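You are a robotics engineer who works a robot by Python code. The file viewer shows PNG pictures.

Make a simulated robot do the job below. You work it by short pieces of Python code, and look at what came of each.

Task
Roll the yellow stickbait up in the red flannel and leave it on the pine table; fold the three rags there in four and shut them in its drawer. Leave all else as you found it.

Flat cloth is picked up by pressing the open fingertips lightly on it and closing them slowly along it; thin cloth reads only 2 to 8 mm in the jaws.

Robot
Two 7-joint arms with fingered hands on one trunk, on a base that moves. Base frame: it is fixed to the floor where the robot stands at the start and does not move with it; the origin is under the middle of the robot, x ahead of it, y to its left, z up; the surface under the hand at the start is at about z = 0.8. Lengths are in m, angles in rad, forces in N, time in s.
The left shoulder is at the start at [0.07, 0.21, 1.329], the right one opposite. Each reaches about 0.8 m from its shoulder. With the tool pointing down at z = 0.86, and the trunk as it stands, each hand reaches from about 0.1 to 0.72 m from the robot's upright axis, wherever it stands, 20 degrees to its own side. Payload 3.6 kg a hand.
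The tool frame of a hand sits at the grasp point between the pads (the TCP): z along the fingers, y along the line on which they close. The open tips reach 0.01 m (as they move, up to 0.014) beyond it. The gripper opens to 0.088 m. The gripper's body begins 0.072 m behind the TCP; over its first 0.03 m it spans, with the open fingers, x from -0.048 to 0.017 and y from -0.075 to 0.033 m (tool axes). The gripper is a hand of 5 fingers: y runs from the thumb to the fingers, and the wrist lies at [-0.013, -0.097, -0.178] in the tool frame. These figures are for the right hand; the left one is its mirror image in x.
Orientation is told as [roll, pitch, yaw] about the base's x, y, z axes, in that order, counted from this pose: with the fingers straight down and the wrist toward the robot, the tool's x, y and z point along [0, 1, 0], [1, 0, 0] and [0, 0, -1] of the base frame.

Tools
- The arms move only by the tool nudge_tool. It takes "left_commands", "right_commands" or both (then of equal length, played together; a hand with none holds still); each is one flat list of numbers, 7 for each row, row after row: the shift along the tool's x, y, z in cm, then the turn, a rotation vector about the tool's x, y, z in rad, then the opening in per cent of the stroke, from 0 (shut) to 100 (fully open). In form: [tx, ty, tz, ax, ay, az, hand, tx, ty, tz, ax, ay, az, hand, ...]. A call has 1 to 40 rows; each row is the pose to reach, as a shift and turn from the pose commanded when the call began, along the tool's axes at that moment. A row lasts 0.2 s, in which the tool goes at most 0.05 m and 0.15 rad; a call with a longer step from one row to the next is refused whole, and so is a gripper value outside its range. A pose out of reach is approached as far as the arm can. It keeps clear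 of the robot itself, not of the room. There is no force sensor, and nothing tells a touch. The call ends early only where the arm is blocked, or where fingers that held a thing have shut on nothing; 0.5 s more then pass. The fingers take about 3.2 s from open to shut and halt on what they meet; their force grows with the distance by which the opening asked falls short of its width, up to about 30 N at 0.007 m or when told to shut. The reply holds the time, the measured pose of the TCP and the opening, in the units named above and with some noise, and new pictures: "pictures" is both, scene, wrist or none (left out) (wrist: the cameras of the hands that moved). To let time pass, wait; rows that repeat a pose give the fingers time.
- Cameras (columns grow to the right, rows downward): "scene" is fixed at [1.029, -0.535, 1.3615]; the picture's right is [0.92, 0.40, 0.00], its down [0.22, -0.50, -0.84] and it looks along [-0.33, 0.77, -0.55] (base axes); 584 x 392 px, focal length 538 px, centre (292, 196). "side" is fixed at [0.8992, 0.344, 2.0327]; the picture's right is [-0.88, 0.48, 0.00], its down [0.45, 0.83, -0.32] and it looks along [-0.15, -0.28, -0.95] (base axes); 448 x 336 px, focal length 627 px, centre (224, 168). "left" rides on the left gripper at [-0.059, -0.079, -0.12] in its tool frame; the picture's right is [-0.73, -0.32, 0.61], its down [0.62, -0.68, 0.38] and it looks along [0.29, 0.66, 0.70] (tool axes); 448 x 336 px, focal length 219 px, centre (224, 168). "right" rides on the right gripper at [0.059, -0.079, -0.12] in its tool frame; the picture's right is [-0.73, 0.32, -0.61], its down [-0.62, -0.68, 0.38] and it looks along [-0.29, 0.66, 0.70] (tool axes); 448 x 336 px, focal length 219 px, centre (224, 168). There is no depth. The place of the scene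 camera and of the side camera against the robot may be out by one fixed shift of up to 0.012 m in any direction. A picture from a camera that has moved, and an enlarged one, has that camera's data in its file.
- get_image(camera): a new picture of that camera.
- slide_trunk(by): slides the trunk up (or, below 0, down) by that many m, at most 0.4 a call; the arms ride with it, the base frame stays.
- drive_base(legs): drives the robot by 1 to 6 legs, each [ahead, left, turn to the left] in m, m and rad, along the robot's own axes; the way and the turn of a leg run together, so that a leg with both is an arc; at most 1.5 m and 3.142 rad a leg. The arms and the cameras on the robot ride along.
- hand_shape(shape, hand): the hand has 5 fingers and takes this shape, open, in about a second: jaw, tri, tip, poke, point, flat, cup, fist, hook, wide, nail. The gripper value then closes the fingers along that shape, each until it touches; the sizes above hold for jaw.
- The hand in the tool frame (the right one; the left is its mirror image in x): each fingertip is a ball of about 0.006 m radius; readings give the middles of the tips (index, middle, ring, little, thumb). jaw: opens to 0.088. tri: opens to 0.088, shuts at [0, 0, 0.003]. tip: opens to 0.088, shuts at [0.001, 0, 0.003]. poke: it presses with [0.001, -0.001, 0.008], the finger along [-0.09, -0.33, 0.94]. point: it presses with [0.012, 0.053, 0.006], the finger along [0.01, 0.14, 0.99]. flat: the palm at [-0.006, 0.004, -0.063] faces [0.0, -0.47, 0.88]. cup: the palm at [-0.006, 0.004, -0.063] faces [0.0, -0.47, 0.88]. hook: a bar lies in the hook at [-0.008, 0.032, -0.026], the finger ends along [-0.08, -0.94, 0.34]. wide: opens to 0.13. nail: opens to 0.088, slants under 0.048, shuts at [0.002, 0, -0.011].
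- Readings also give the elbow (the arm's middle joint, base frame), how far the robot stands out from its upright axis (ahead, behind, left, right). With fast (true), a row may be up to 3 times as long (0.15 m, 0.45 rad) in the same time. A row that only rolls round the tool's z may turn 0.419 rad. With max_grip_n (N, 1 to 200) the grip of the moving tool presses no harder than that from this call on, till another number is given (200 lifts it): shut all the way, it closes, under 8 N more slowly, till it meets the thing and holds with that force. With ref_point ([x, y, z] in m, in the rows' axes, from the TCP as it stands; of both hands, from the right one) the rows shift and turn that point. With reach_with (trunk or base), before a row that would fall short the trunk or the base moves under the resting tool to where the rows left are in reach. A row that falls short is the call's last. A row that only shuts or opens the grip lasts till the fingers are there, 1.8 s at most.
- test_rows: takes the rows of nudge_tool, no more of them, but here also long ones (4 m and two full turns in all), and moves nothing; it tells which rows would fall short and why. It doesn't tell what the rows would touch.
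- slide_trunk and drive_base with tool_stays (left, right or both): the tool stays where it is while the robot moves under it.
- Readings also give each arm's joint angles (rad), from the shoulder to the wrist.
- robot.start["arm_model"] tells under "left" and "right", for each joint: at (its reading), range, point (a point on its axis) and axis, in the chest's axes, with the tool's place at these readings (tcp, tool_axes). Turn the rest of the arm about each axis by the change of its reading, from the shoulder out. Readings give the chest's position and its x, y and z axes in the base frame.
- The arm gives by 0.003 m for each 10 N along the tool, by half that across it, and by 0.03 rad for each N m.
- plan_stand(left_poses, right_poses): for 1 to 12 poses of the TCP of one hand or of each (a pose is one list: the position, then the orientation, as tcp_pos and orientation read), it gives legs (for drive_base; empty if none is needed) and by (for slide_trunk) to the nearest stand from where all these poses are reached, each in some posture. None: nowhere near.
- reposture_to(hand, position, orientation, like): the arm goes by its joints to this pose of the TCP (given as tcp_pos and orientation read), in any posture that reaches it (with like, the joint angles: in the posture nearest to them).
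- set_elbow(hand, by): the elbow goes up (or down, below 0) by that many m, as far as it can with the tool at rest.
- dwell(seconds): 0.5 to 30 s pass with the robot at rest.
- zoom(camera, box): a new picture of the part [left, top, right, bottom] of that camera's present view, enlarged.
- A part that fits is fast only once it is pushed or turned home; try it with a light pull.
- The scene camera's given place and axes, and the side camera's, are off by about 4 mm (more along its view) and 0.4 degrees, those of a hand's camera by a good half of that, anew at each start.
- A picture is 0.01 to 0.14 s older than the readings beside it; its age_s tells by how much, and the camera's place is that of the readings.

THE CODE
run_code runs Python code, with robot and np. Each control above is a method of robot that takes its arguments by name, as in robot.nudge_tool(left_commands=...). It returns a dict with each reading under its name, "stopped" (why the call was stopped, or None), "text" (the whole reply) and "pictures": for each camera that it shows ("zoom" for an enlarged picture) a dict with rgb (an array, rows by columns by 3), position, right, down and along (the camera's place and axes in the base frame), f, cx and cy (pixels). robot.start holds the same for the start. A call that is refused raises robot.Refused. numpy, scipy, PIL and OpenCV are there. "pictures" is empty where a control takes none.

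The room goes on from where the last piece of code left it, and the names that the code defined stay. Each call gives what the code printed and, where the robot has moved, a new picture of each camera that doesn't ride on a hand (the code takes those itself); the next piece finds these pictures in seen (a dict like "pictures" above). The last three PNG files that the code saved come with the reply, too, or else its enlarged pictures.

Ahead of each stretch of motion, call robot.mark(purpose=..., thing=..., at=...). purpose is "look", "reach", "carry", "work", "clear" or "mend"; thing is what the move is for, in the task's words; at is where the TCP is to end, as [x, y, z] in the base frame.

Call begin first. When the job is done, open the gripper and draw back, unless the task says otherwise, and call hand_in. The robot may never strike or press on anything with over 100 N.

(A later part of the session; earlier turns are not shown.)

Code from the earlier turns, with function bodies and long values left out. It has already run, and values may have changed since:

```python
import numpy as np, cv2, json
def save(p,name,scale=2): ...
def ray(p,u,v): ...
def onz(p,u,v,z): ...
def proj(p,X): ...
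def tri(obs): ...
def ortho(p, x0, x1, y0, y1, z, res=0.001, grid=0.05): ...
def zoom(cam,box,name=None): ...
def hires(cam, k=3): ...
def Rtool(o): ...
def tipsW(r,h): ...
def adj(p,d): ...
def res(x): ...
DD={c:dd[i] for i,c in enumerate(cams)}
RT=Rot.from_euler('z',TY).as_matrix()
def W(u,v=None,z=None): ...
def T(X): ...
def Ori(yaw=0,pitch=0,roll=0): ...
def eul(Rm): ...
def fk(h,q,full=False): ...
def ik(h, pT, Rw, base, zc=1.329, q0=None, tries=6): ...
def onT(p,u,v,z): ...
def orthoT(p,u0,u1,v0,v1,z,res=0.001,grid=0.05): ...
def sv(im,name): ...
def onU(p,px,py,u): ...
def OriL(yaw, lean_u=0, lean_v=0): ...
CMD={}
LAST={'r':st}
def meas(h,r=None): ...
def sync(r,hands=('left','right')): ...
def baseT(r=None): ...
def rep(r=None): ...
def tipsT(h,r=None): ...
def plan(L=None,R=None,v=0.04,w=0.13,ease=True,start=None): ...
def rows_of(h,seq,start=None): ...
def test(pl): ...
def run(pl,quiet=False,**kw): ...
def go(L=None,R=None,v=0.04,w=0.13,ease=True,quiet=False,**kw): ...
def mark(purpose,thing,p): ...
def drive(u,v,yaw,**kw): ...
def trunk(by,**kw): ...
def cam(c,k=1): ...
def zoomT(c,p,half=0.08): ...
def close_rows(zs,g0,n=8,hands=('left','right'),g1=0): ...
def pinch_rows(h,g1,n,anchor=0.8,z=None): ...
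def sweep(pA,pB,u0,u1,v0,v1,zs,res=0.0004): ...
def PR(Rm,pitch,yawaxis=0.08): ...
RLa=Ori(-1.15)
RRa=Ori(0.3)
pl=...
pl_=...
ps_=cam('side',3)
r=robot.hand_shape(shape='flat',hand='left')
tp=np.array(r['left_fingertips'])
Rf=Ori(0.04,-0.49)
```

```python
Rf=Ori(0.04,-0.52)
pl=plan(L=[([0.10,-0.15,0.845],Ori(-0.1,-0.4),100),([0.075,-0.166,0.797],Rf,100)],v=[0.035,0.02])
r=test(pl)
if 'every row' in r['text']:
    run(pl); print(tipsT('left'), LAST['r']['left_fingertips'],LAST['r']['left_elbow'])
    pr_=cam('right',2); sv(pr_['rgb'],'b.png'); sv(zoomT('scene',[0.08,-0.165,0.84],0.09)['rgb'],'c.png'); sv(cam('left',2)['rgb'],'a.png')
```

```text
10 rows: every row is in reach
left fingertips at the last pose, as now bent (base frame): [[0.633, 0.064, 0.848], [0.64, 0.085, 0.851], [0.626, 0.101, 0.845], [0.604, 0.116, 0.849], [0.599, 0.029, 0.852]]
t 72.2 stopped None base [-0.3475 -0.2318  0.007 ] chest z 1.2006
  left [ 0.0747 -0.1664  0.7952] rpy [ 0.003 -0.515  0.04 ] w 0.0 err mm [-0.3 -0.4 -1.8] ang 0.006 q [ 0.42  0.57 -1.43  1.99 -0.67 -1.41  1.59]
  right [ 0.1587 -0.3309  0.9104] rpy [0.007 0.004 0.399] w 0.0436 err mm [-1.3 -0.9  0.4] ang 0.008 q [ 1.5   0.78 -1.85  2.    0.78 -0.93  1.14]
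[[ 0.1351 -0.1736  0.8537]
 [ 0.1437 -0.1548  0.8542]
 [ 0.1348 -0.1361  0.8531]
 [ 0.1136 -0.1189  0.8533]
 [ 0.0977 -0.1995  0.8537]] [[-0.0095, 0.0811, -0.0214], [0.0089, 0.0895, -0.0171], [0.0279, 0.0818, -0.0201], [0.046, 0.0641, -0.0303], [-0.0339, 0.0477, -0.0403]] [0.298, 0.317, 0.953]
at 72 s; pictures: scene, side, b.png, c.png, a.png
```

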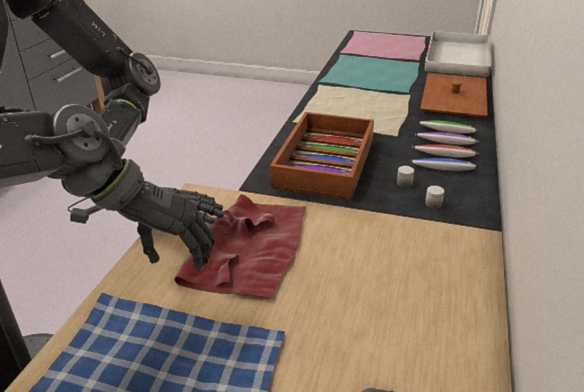

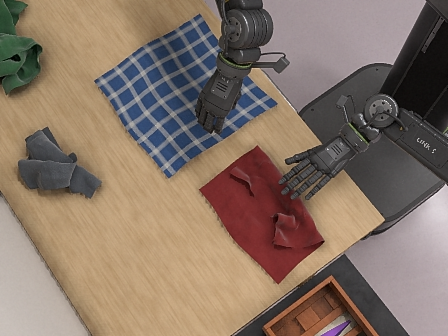

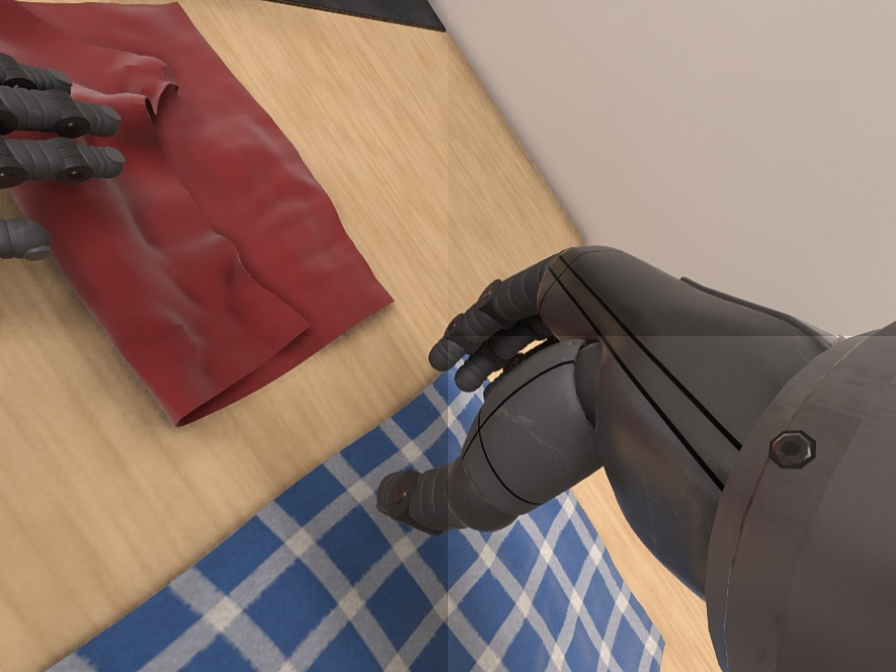

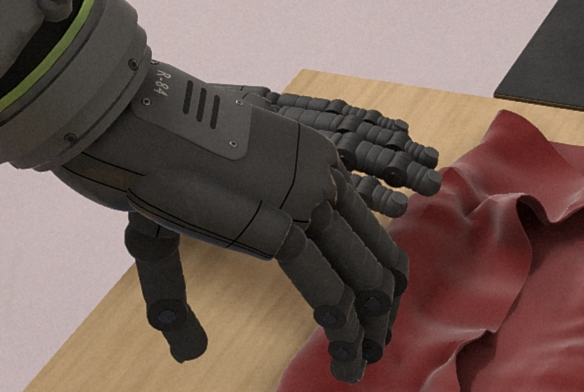

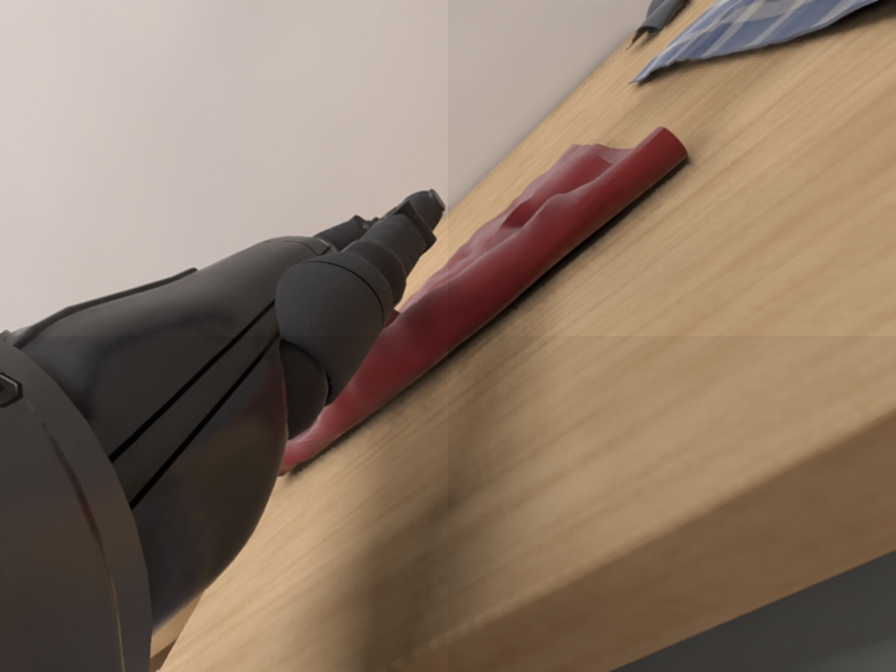

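```python
pl_=cam('left',2)
for uv in [(326,402),(290,440),(275,480),(160,625),(390,325),(435,240)]:
    o,d=ray(pl_,*uv); print(uv,[np.round(T(o+d*s),3) for s in (0.06,0.08,0.10)])
print(T(pl_['position']))
mark('work','red flannel',[0.075,-0.166,0.775])
go(L=[([0.075,-0.166,0.778],)],v=0.007)
print(tipsT('left'), LAST['r']['left_fingertips'])
sv(cam('left',2)['rgb'],'a.png'); sv(zoomT('scene',[0.12,-0.165,0.83],0.06)['rgb'],'c.png')
```

```text
(326, 402) [array([-0.005, -0.196,  0.849]), array([ 0.011, -0.184,  0.846]), array([ 0.026, -0.172,  0.842])]
(290, 440) [array([-0.009, -0.191,  0.85 ]), array([ 0.005, -0.177,  0.846]), array([ 0.02 , -0.164,  0.843])]
(275, 480) [array([-0.013, -0.188,  0.848]), array([ 0.001, -0.173,  0.844]), array([ 0.014, -0.159,  0.84 ])]
(160, 625) [array([-0.026, -0.178,  0.848]), array([-0.018, -0.161,  0.845]), array([-0.009, -0.143,  0.841])]
(390, 325) [array([ 0.002, -0.207,  0.85 ]), array([ 0.02 , -0.199,  0.847]), array([ 0.038, -0.191,  0.843])]
(435, 240) [array([ 0.006, -0.218,  0.854]), array([ 0.026, -0.214,  0.851]), array([ 0.045, -0.21 ,  0.849])]
[-0.0522 -0.2311  0.8602]
t 73.6 stopped None base [-0.3475 -0.2318  0.007 ] chest z 1.2004
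  left [ 0.0748 -0.1662  0.7761] rpy [ 0.003 -0.515  0.04 ] w 0.0 err mm [-0.2 -0.2 -1.9] ang 0.006 q [ 0.28  0.53 -1.29  1.92 -0.76 -1.3   1.54]
  right [ 0.1587 -0.331   0.9104] rpy [0.007 0.004 0.399] w 0.0436 err mm [-1.3 -1.   0.4] ang 0.008 q [ 1.5   0.78 -1.85  2.    0.78 -0.93  1.14]
[[ 0.1352 -0.1734  0.8346]
 [ 0.1439 -0.1546  0.8351]
 [ 0.1349 -0.136   0.834 ]
 [ 0.1137 -0.1187  0.8342]
 [ 0.0979 -0.1993  0.8346]] [[-0.0095, 0.0811, -0.0214], [0.0089, 0.0895, -0.0171], [0.0279, 0.0818, -0.0201], [0.046, 0.0641, -0.0303], [-0.0339, 0.0477, -0.0403]]
at 74 s; pictures: scene, side, a.png, c.png
```

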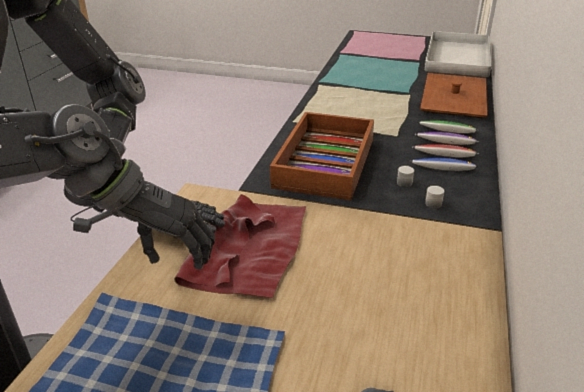

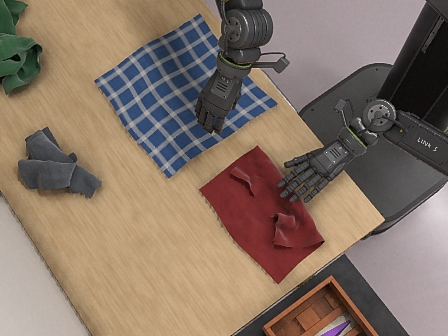

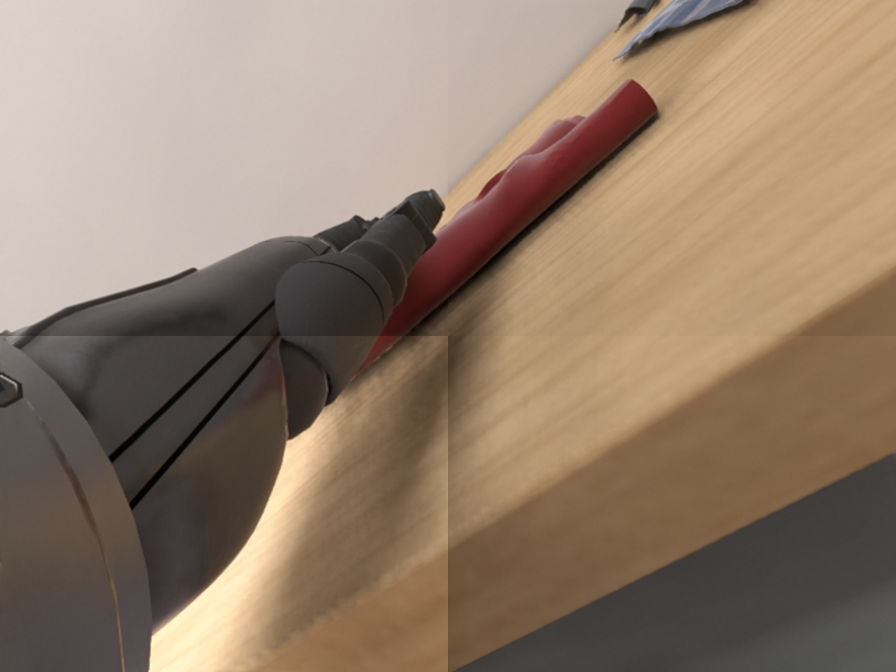

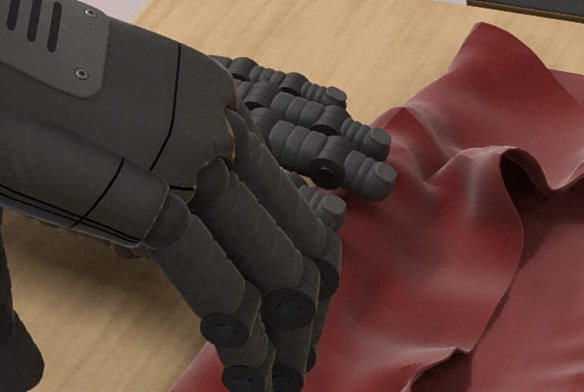

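```python
go(L=[([0.075,-0.166,0.7735],)],v=0.005,ease=False)
print(tipsT('left'), LAST['r']['left_fingertips'])
sv(cam('left',2)['rgb'],'a.png'); sv(zoomT('scene',[0.12,-0.165,0.83],0.06)['rgb'],'c.png')
```

```text
t 74.5 stopped None base [-0.3475 -0.2318  0.007 ] chest z 1.1996
  left [ 0.0745 -0.1665  0.772 ] rpy [ 0.003 -0.515  0.038] w 0.0 err mm [-0.5 -0.5 -1.5] ang 0.006 q [ 0.25  0.52 -1.26  1.91 -0.78 -1.27  1.53]
  right [ 0.1588 -0.331   0.9104] rpy [0.007 0.004 0.399] w 0.0436 err mm [-1.2 -1.   0.4] ang 0.008 q [ 1.5   0.78 -1.85  2.    0.78 -0.93  1.14]
[[ 0.1348 -0.1738  0.8305]
 [ 0.1435 -0.155   0.831 ]
 [ 0.1346 -0.1363  0.8299]
 [ 0.1135 -0.1191  0.8301]
 [ 0.0975 -0.1996  0.8305]] [[-0.0095, 0.0811, -0.0214], [0.0089, 0.0895, -0.0171], [0.0279, 0.0818, -0.0201], [0.046, 0.0641, -0.0303], [-0.0339, 0.0477, -0.0403]]
at 75 s; pictures: scene, side, a.png, c.png
```

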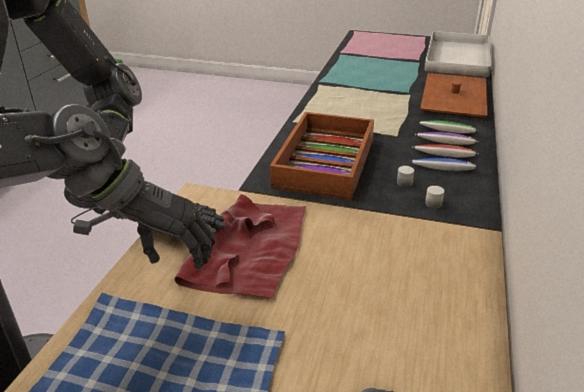

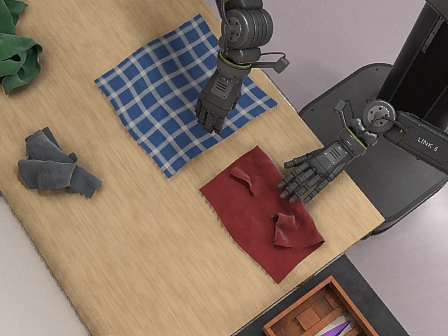

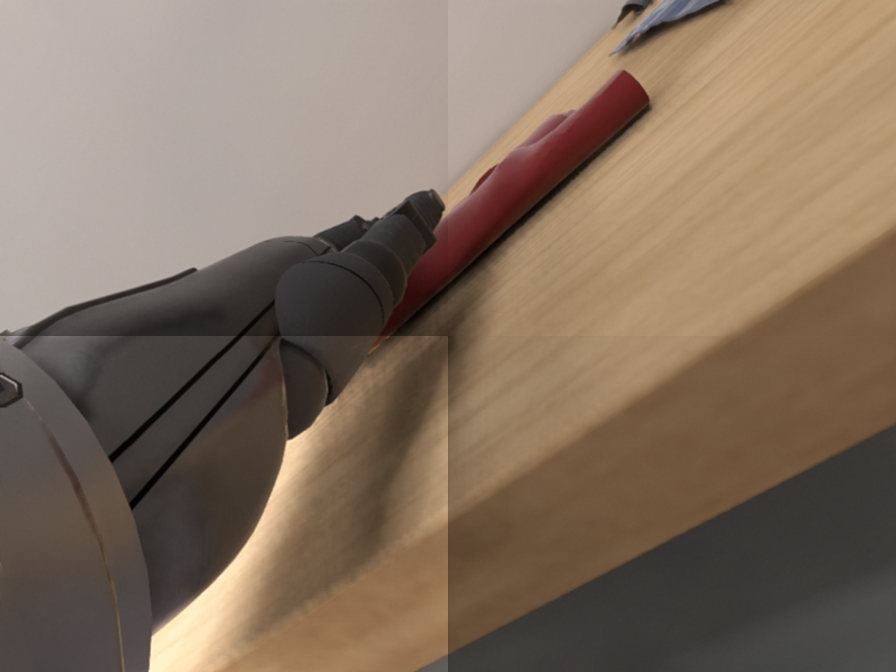

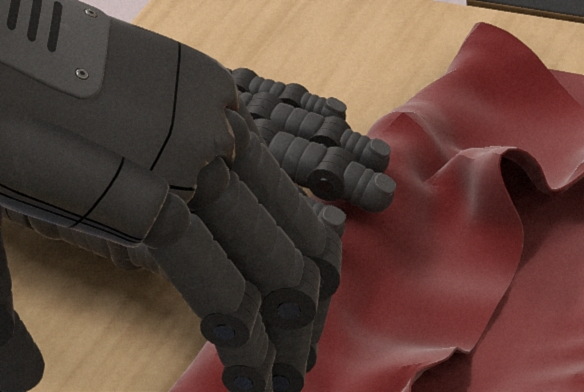

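```python
dR=np.array([np.cos(0.04),np.sin(0.04),0])
P0=np.array([0.075,-0.166,0.7705])
mark('work','red flannel',P0+0.16*dR)
go(L=[(P0,),(P0+0.04*dR,)],v=[0.003,0.008],ease=False)
print(tipsT('left'), LAST['r']['left_fingertips'])
def look3(c=[0.17,-0.165,0.82]):
    sv(cam('right',2)['rgb'],'a.png'); sv(zoomT('scene',c,0.07)['rgb'],'c.png'); sv(orthoT(cam('side',3),0.04,0.40,-0.32,0.02,0.812,0.0005),'b.png')
look3()
```

```text
t 76.2 stopped None base [-0.3475 -0.2318  0.007 ] chest z 1.1999
  left [ 0.1149 -0.1644  0.7687] rpy [ 0.003 -0.515  0.04 ] w 0.0 err mm [-0.  -0.  -1.8] ang 0.006 q [ 0.26  0.48 -1.16  1.81 -0.73 -1.16  1.48]
  right [ 0.1588 -0.331   0.9103] rpy [0.007 0.004 0.399] w 0.0436 err mm [-1.2 -1.   0.3] ang 0.008 q [ 1.5   0.78 -1.85  2.    0.78 -0.93  1.14]
[[ 0.1753 -0.1716  0.8272]
 [ 0.184  -0.1528  0.8277]
 [ 0.175  -0.1342  0.8266]
 [ 0.1539 -0.1169  0.8268]
 [ 0.138  -0.1976  0.8272]] [[-0.0095, 0.0811, -0.0214], [0.0089, 0.0895, -0.0171], [0.0279, 0.0818, -0.0201], [0.046, 0.0641, -0.0303], [-0.0339, 0.0477, -0.0403]]
at 76 s; pictures: scene, side, a.png, c.png, b.png
```

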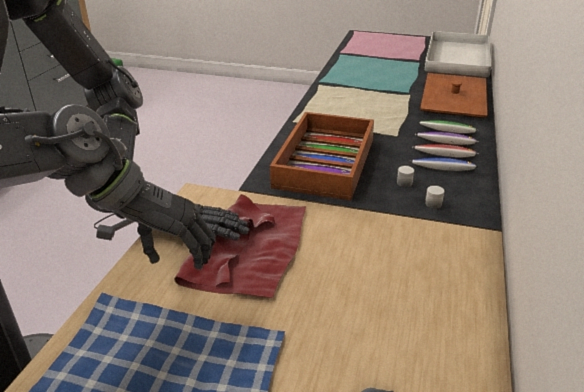

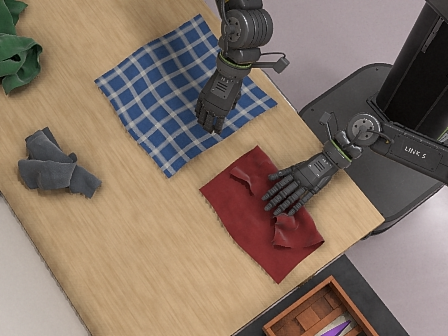

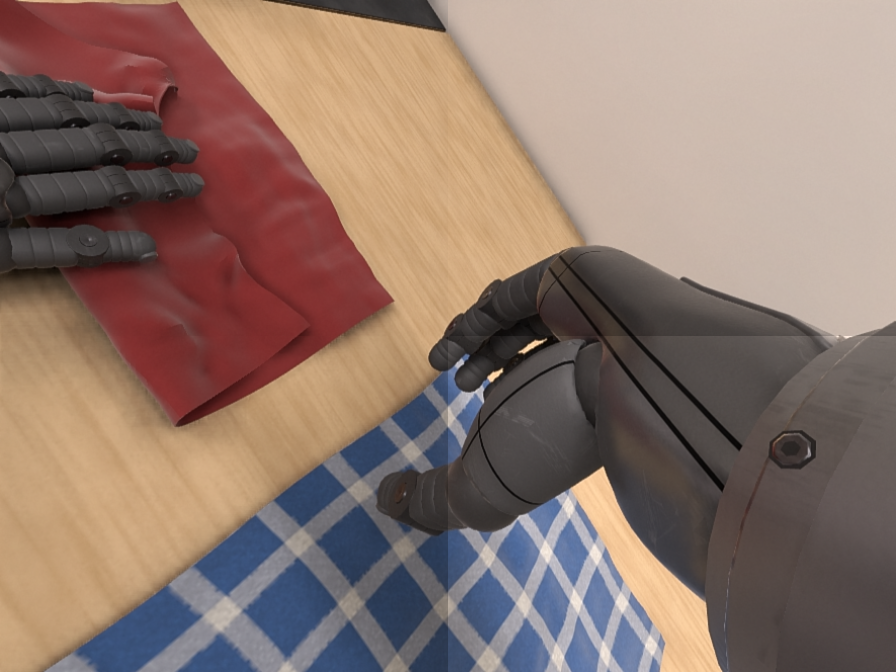

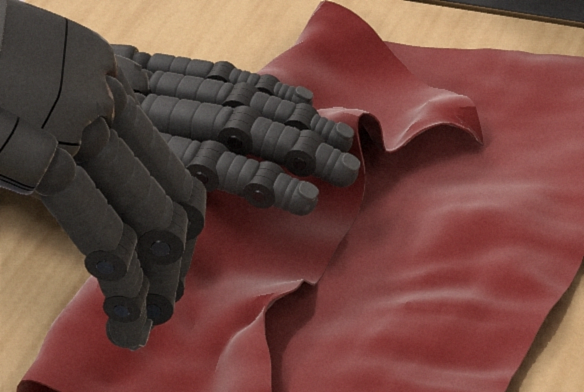

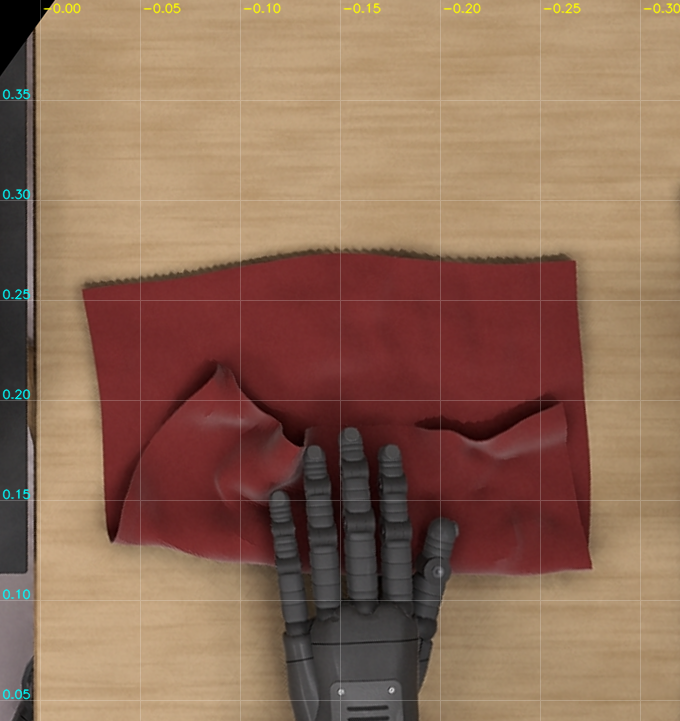

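```python
pl_=cam('left',3); sv(pl_['rgb'],'a.png')
P1=CMD['left'][0].copy()
for dz in (0.004,0.007):
    go(L=[(P1-[0,0,dz],)],v=0.004,ease=False)
    print(tipsT('left')[:,2], LAST['r']['left_fingertips'])
    e=meas('left')[0][2]-CMD['left'][0][2]
    if e>-0.0008 or abs(LAST['r']['left_fingertips'][1][2]+0.0171)>0.0015: break
sv(zoomT('scene',[0.14,-0.165,0.82],0.06)['rgb'],'c.png')
```

```text
t 77.1 stopped None base [-0.3475 -0.2318  0.007 ] chest z 1.1999
  left [ 0.1146 -0.1645  0.7647] rpy [ 0.003 -0.515  0.038] w 0.0 err mm [-0.3 -0.1 -1.8] ang 0.006 q [ 0.26  0.47 -1.16  1.8  -0.74 -1.15  1.49]
  right [ 0.1587 -0.331   0.9104] rpy [0.007 0.004 0.399] w 0.0436 err mm [-1.3 -1.   0.4] ang 0.008 q [ 1.5   0.78 -1.85  2.    0.78 -0.93  1.14]
[0.8232 0.8237 0.8226 0.8228 0.8232] [[-0.0095, 0.0811, -0.0214], [0.0089, 0.0895, -0.0171], [0.0279, 0.0818, -0.0201], [0.046, 0.0641, -0.0303], [-0.0339, 0.0477, -0.0403]]
t 77.8 stopped None base [-0.3475 -0.2318  0.007 ] chest z 1.2
  left [ 0.1147 -0.165   0.7629] rpy [ 0.004 -0.517  0.038] w 0.0 err mm [-0.3 -0.6 -0.6] ang 0.005 q [ 0.26  0.47 -1.16  1.79 -0.75 -1.15  1.5 ]
  right [ 0.1586 -0.331   0.9104] rpy [0.007 0.004 0.399] w 0.0436 err mm [-1.4 -1.   0.4] ang 0.008 q [ 1.5   0.78 -1.85  2.    0.78 -0.93  1.14]
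[0.8216 0.822  0.8209 0.8211 0.8214] [[-0.0095, 0.0811, -0.0214], [0.0089, 0.0895, -0.0171], [0.0279, 0.0818, -0.0201], [0.046, 0.0641, -0.0303], [-0.0339, 0.0477, -0.0403]]
at 78 s; pictures: scene, side, a.png, c.png
```

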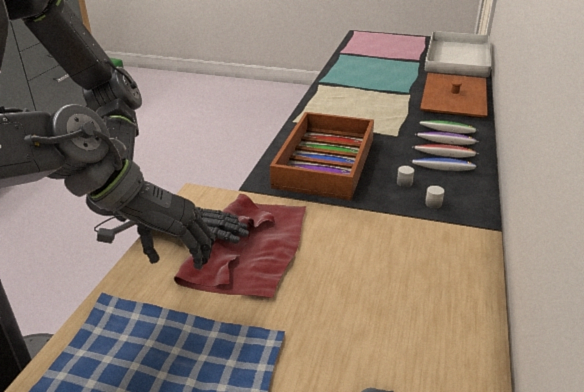

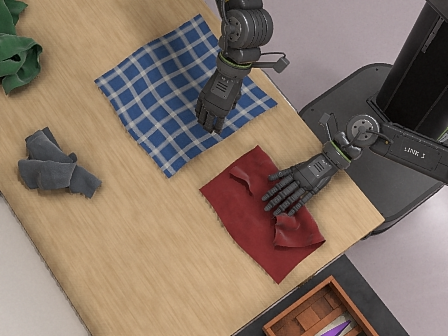

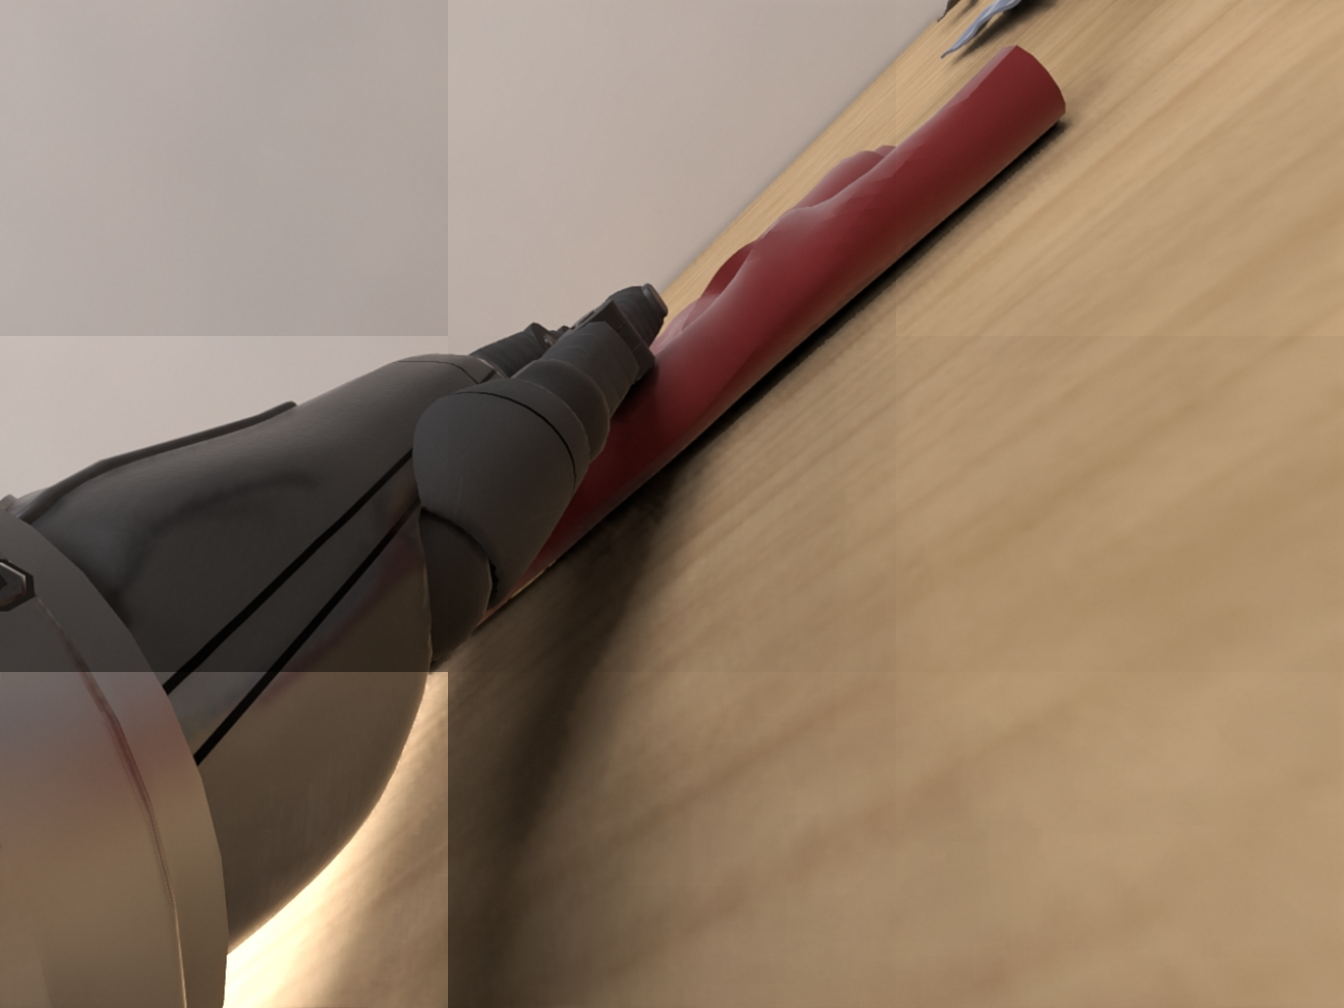

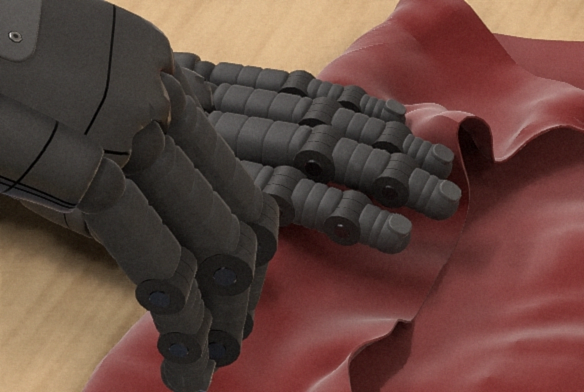

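```python
P1=CMD['left'][0].copy()
go(L=[(P1+0.04*dR-[0,0,0.0005],)],v=0.007,ease=False)
print(tipsT('left')[:,2], LAST['r']['left_fingertips'])
look3()
```

```text
t 79.8 stopped None base [-0.3475 -0.2318  0.007 ] chest z 1.2001
  left [ 0.1536 -0.1633  0.7636] rpy [ 0.005 -0.524  0.038] w 0.0 err mm [-1.3 -0.5  0.6] ang 0.006 q [ 0.34  0.44 -1.14  1.69 -0.69 -1.09  1.5 ]
  right [ 0.1583 -0.3311  0.9105] rpy [0.007 0.004 0.399] w 0.0436 err mm [-1.7 -1.1  0.5] ang 0.008 q [ 1.5   0.78 -1.85  2.    0.78 -0.93  1.14]
[0.8227 0.8232 0.8221 0.8193 0.8222] [[-0.0095, 0.0811, -0.0214], [0.0089, 0.0895, -0.0171], [0.0279, 0.0818, -0.0201], [0.0459, 0.0618, -0.0284], [-0.0339, 0.0477, -0.0403]]
at 80 s; pictures: scene, side, a.png, c.png, b.png
```

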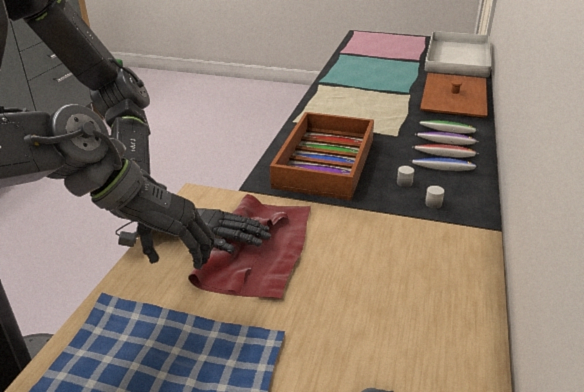

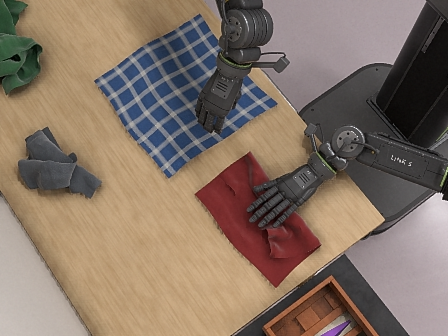

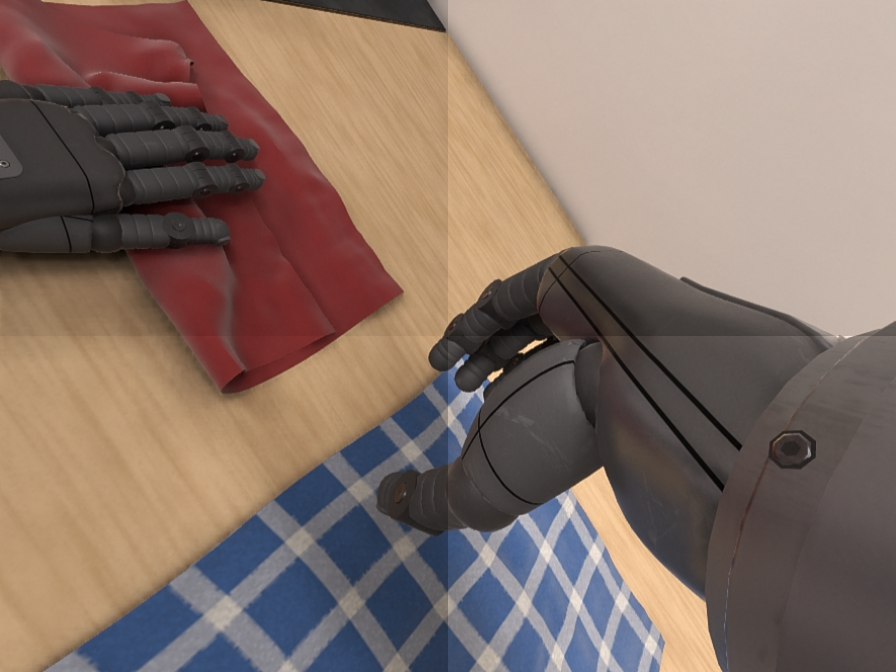

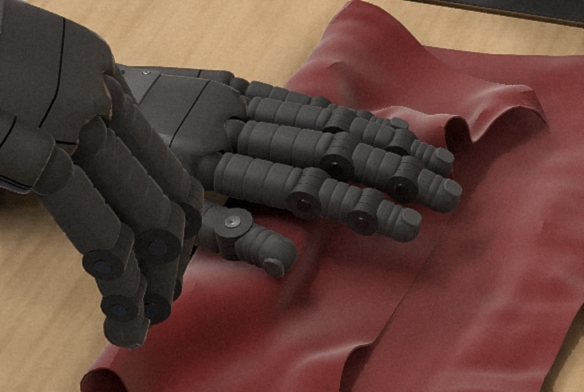

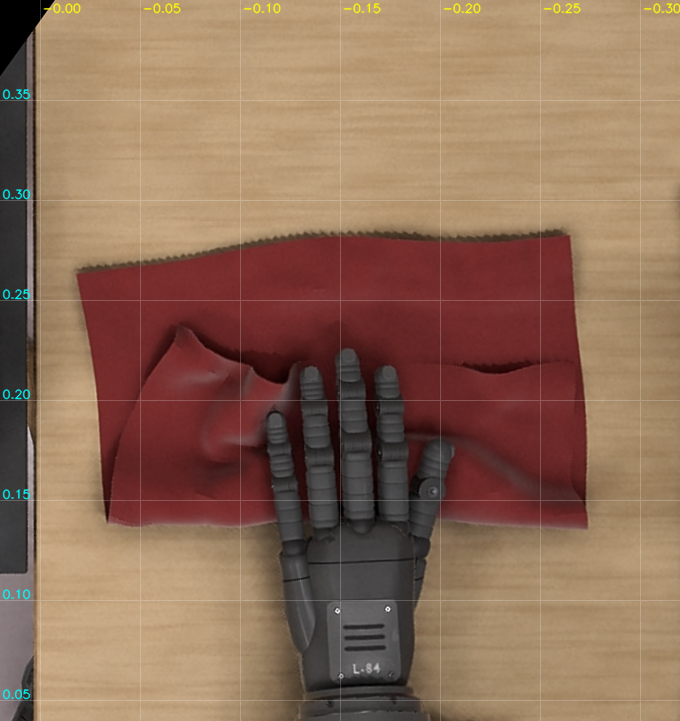

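```python
z=zoom('right',[50,60,190,170],'a.png'); z=zoom('scene',[195,215,290,300],'b.png'); sv(cam('left',2)['rgb'],'c.png')
```

```text
at 80 s; pictures: a.png, b.png, c.png
```

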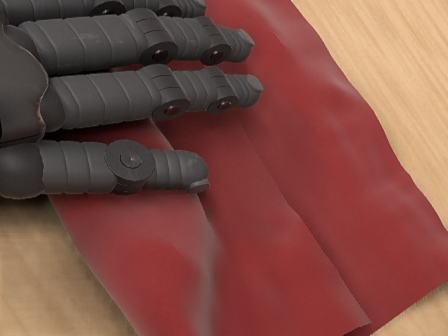

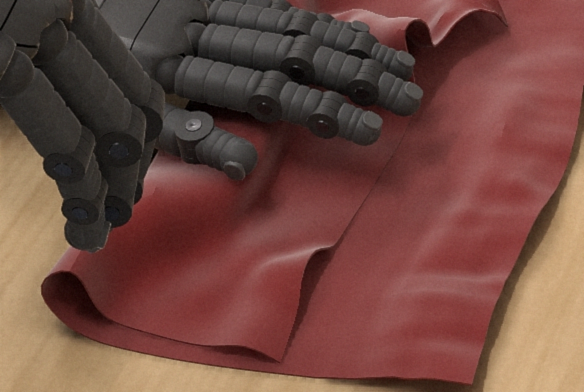

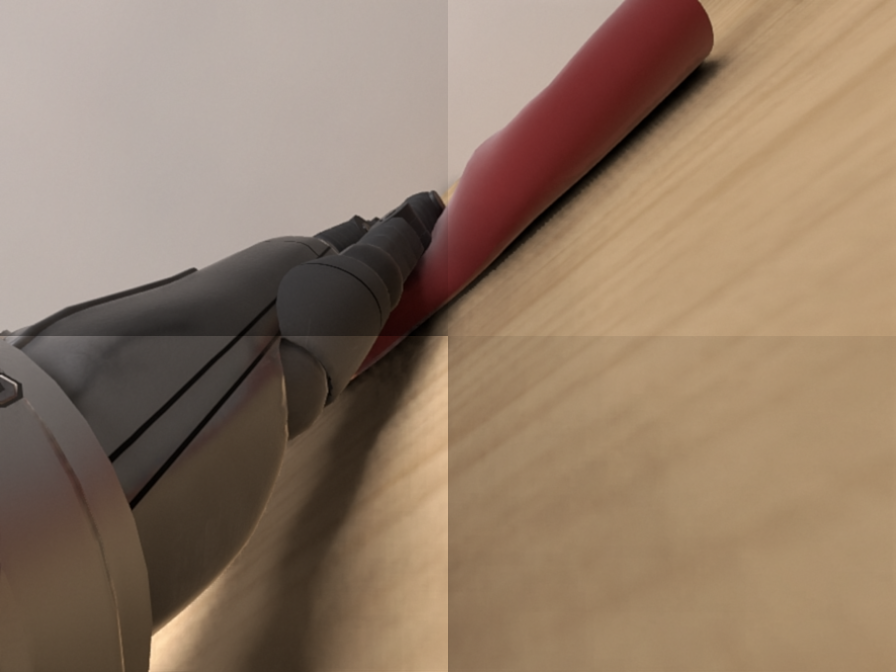

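```python
mark('reach','red flannel',[0.205,-0.274,0.803])
r=robot.hand_shape(shape='point',hand='right'); LAST['r']=r; CMD['right'][2]=100
print(r['right_fingertips'])
Rpt=Ori(1.25,-0.1); tipo=RT.T@Rpt@np.array([0.012,0.053,0.006])
pin=np.array([0.208,-0.221,0.802])
pl=plan(R=[(pin-tipo+[0,-0.012,0.045],Rpt,100),(pin-tipo+[0,0,0.004],Rpt,100)],v=[0.035,0.014])
r=test(pl)
if 'every row' in r['text']:
    run(pl); print(tipsT('right'),LAST['r']['right_fingertips'])
    sv(cam('right',2)['rgb'],'a.png'); z=zoom('scene',[195,215,290,300],'b.png')
```

```text
[[0.0113, 0.0542, -0.0003], [-0.0087, -0.0059, -0.0459], [-0.0211, -0.0075, -0.0503], [-0.0313, -0.0093, -0.0512], [0.016, 0.0279, -0.0226]]
12 rows: every row is in reach
right fingertips at the last pose, as now bent (base frame): [[0.712, 0.027, 0.813], [0.718, -0.04, 0.853], [0.73, -0.045, 0.857], [0.74, -0.048, 0.857], [0.701, 0.0, 0.833]]
t 84.4 stopped None base [-0.3475 -0.2318  0.007 ] chest z 1.2002
  left [ 0.1549 -0.163   0.7617] rpy [ 0.003 -0.518  0.038] w 0.0 err mm [ 0.  -0.2 -1.3] ang 0.003 q [ 0.34  0.44 -1.14  1.68 -0.69 -1.09  1.5 ]
  right [ 0.2013 -0.2755  0.8074] rpy [ 0.002 -0.103  1.253] w 0.0 err mm [-1.3 -0.1  0.7] ang 0.005 q [ 1.25  0.52 -1.81  1.32  1.96 -0.48 -0.8 ]
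[[ 0.2071 -0.2217  0.8126]
 [ 0.2054 -0.2881  0.8555]
 [ 0.217  -0.2951  0.8583]
 [ 0.2266 -0.299   0.8616]
 [ 0.1938 -0.2485  0.833 ]] [[0.0113, 0.0531, 0.0003], [-0.0078, -0.0057, -0.049], [-0.021, -0.0084, -0.0521], [-0.0313, -0.0088, -0.0555], [0.0156, 0.0258, -0.023]]
at 84 s; pictures: scene, side, a.png, b.png
```

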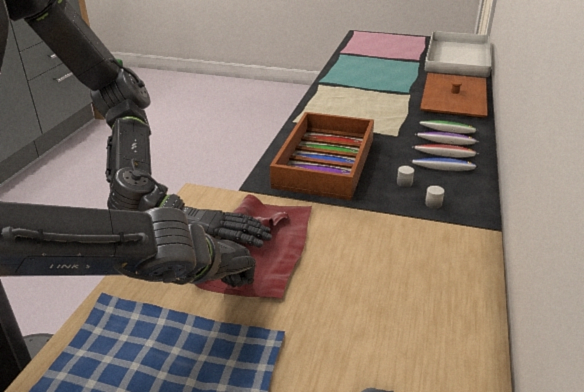

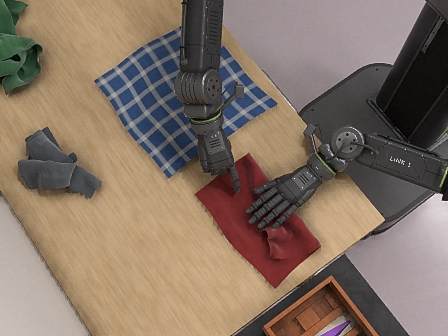

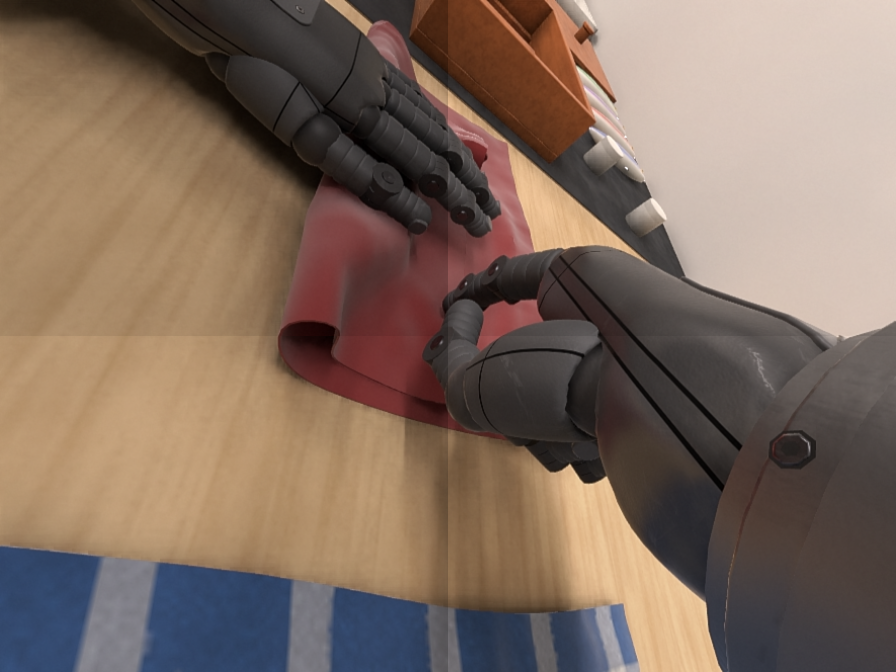

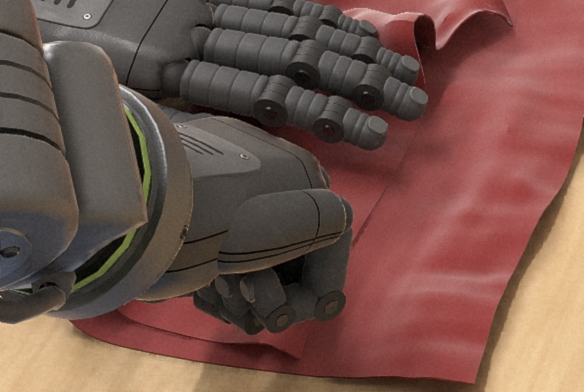

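```python
mark('work','red flannel',CMD['right'][0]-[0,0,0.007])
go(R=[(CMD['right'][0]-[0,0,0.0068],)],v=0.004,ease=False)
print(tipsT('right')[0])
P1=CMD['left'][0].copy()
mark('work','red flannel',P1+0.035*dR)
go(L=[(P1+0.035*dR-[0,0,0.001],)],v=0.007,ease=False)
print(tipsT('left')[:,2], LAST['r']['left_fingertips'])
def look4():
    sv(cam('right',2)['rgb'],'a.png'); z=zoom('scene',[215,205,320,300],'c.png'); sv(orthoT(cam('side',3),0.04,0.40,-0.32,0.02,0.812,0.0005),'b.png')
look4()
```

```text
t 85.4 stopped None base [-0.3475 -0.2318  0.007 ] chest z 1.2002
  left [ 0.1548 -0.1631  0.7618] rpy [ 0.003 -0.518  0.038] w 0.0 err mm [-0.1 -0.2 -1.2] ang 0.003 q [ 0.34  0.44 -1.14  1.68 -0.69 -1.09  1.5 ]
  right [ 0.2014 -0.2758  0.8011] rpy [ 0.002 -0.105  1.253] w 0.0 err mm [-1.1 -0.4  1.2] ang 0.006 q [ 1.23  0.52 -1.8   1.3   1.96 -0.48 -0.82]
[ 0.2072 -0.2221  0.8064]
t 87.3 stopped None base [-0.3475 -0.2318  0.007 ] chest z 1.2002
  left [ 0.1892 -0.1616  0.7613] rpy [ 0.002 -0.522  0.04 ] w 0.0 err mm [-0.7 -0.2 -0.7] ang 0.003 q [ 0.4   0.4  -1.12  1.57 -0.65 -1.01  1.49]
  right [ 0.2013 -0.2758  0.801 ] rpy [ 0.002 -0.105  1.251] w 0.0805 err mm [-1.2 -0.4  1.1] ang 0.006 q [ 1.23  0.52 -1.8   1.3   1.96 -0.48 -0.83]
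[0.8203 0.8208 0.8196 0.8214 0.8204] [[-0.0095, 0.0811, -0.0214], [0.0089, 0.0895, -0.0171], [0.0279, 0.0818, -0.0201], [0.046, 0.0651, -0.0318], [-0.0309, 0.0489, -0.0401]]
at 88 s; pictures: scene, side, a.png, c.png, b.png
```

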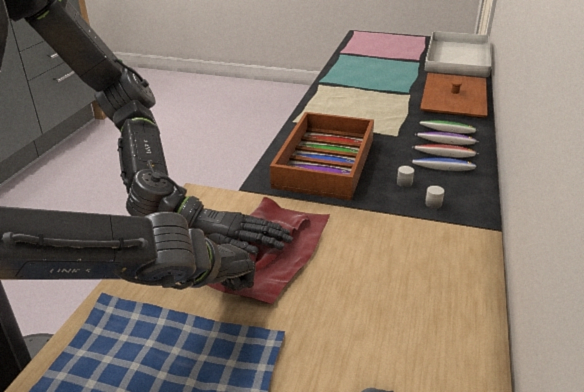

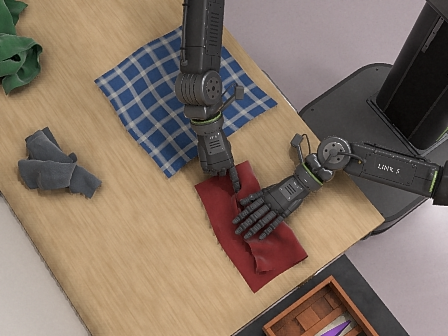

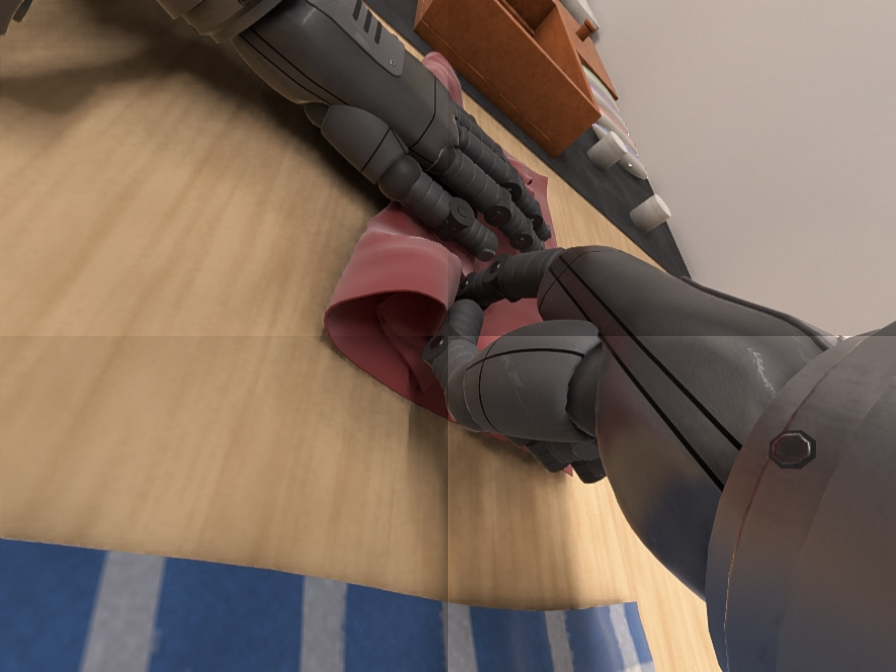

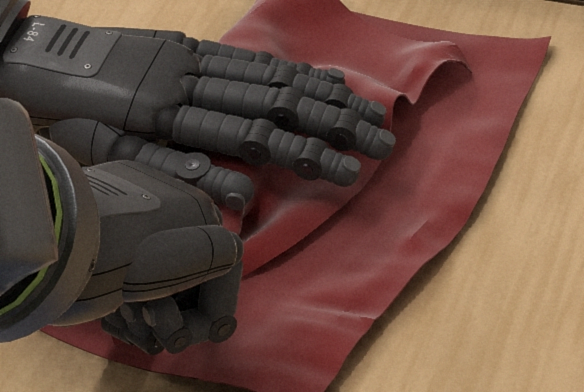

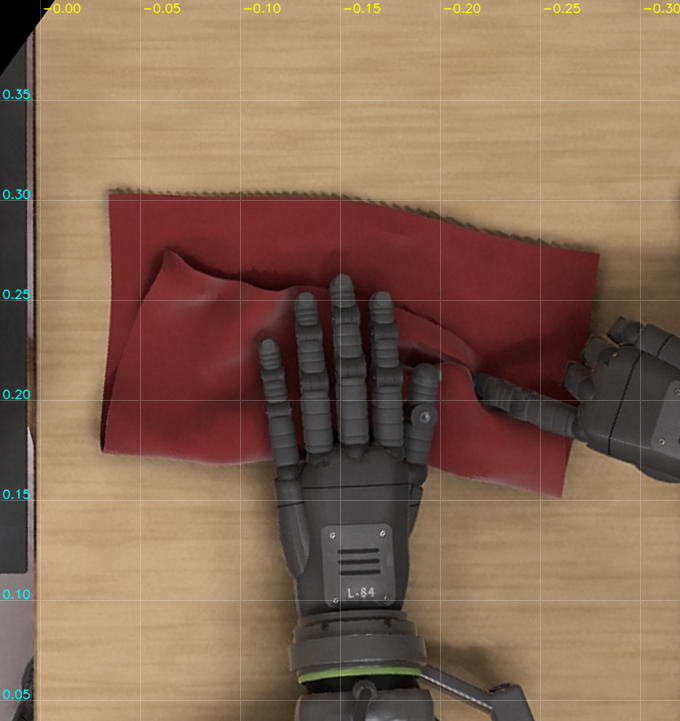

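```python
def onV(p,px,py,v):
    o,d=ray(p,px,py); o=T(o); d=d@RT; return o+d*(v-o[1])/d[1]
zs_=adj(zoom('scene',[205,205,305,272],'a.png'),DD['scene'])
zr_=zoom('right',[150,40,290,145],'b.png')
print(tipsT('left')); print(proj(zs_,tipsW(LAST['r'],'left')),proj(zr_,tipsW(LAST['r'],'left')))
```

```text
[[ 0.2492 -0.1687  0.8203]
 [ 0.2578 -0.1499  0.8208]
 [ 0.2489 -0.1313  0.8196]
 [ 0.2279 -0.114   0.8214]
 [ 0.2128 -0.1916  0.8204]]
[[437.7426 241.5607]
 [487.154  205.2821]
 [475.5834 164.8089]
 [423.1689 113.408 ]
 [285.4113 268.7374]] [[375.2213 263.7412]
 [387.4641 238.7667]
 [362.4617 193.8626]
 [321.7715 128.385 ]
 [296.9722 254.4456]]
at 88 s; pictures: a.png, b.png
```

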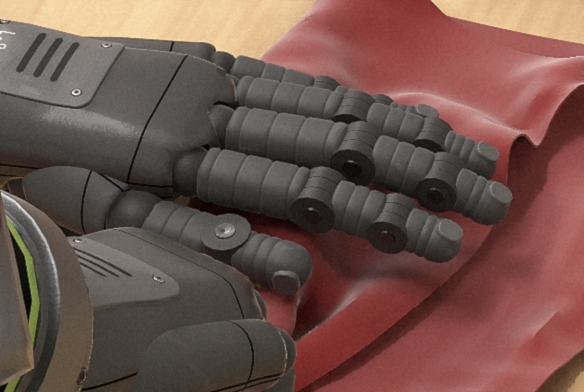

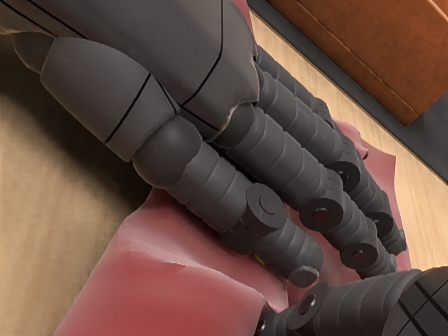

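```python
for n,a,b in [('iPIP',(312,214),(321,215)),('iDIP',(388,238),(361,256)),('iMCP',(186,172),(238,127)),('mPIP',(352,168),(348,175)),('mDIP',(437,194),(381,223)),('tIP',(226,231),(264,206)),('tMCP',(128,208),(166,152))]:
    X,e=tri([(zs_,*a),(zr_,*b)]); print(n,T(X),T(X)-meas('left')[0],e)
print('speck',[onT(zr_,260,260,z) for z in (0.812,0.816)])
```

```text
iPIP [ 0.2161 -0.1777  0.8282] [ 0.0269 -0.0161  0.0669] [array([0.4, 3.7]), array([ 1.2, -3.4])]
iDIP [ 0.2374 -0.1764  0.8241] [ 0.0482 -0.0148  0.0628] [array([0.2, 2. ]), array([ 0.6, -1.6])]
iMCP [ 0.1799 -0.1779  0.8345] [-0.0093 -0.0163  0.0732] [array([1.1, 5.6]), array([ 1.5, -6.2])]
mPIP [ 0.2222 -0.1611  0.8343] [0.033  0.0005 0.073 ] [array([0.1, 0.4]), array([ 0.1, -0.2])]
mDIP [ 0.2457 -0.1575  0.8274] [0.0565 0.004  0.0661] [array([0.2, 0.8]), array([ 0.2, -0.6])]
tIP [ 0.1954 -0.1897  0.8268] [ 0.0062 -0.0282  0.0655] [array([0.4, 4.1]), array([ 1.4, -4. ])]
tMCP [ 0.166  -0.1879  0.8245] [-0.0231 -0.0264  0.0632] [array([ 1.2, 11.7]), array([  3.7, -13.1])]
speck [array([ 0.2064, -0.1914,  0.812 ]), array([ 0.2029, -0.1975,  0.816 ])]
at 88 s; pictures: none, as the robot has not moved
```

```python
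mark('clear','red flannel',[0.13,-0.15,0.85])
pLc=CMD['left'][0]; pRc=CMD['right'][0]
pl=plan(L=[(pLc+[-0.002,0,0.025],),([0.14,-0.14,0.87],Ori(-0.1,-0.3))],R=[(pRc+[0.006,-0.004,0.025],),([0.19,-0.34,0.88],Ori(0.9,-0.1))],v=[0.015,0.035])
r=test(pl)
if 'every row' in r['text']:
    run(pl)
    pl_=cam('left',2); sv(cam('right',2)['rgb'],'a.png'); z=zoom('scene',[215,195,340,305],'c.png'); sv(np.hstack([orthoT(cam('side',3),0.08,0.36,-0.32,0.02,0.812,0.0005),orthoT(pl_,0.08,0.36,-0.32,0.02,0.812,0.0005)]),'b.png')
```

```text
7 rows: every row is in reach
left fingertips at the last pose, as now bent (base frame): [[0.706, 0.09, 0.912], [0.715, 0.11, 0.911], [0.706, 0.128, 0.912], [0.684, 0.146, 0.912], [0.671, 0.069, 0.921]]
right fingertips at the last pose, as now bent (base frame): [[0.724, -0.044, 0.886], [0.709, -0.108, 0.929], [0.719, -0.116, 0.931], [0.727, -0.123, 0.935], [0.707, -0.066, 0.906]]
t 89.9 stopped None base [-0.3475 -0.2318  0.007 ] chest z 1.2014
  left [ 0.1403 -0.1405  0.8682] rpy [ 0.004 -0.298 -0.102] w 0.0 err mm [ 0.3 -0.5 -1.8] ang 0.004 q [ 0.51  0.65 -1.05  2.1  -0.06 -1.27  1.11]
  right [ 0.1896 -0.3402  0.881 ] rpy [ 0.005 -0.105  0.899] w 0.0805 err mm [-0.4 -0.2  1. ] ang 0.007 q [ 1.58  0.77 -2.08  1.74  1.3  -0.33  0.26]
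at 90 s; pictures: scene, side, a.png, c.png, b.png
```

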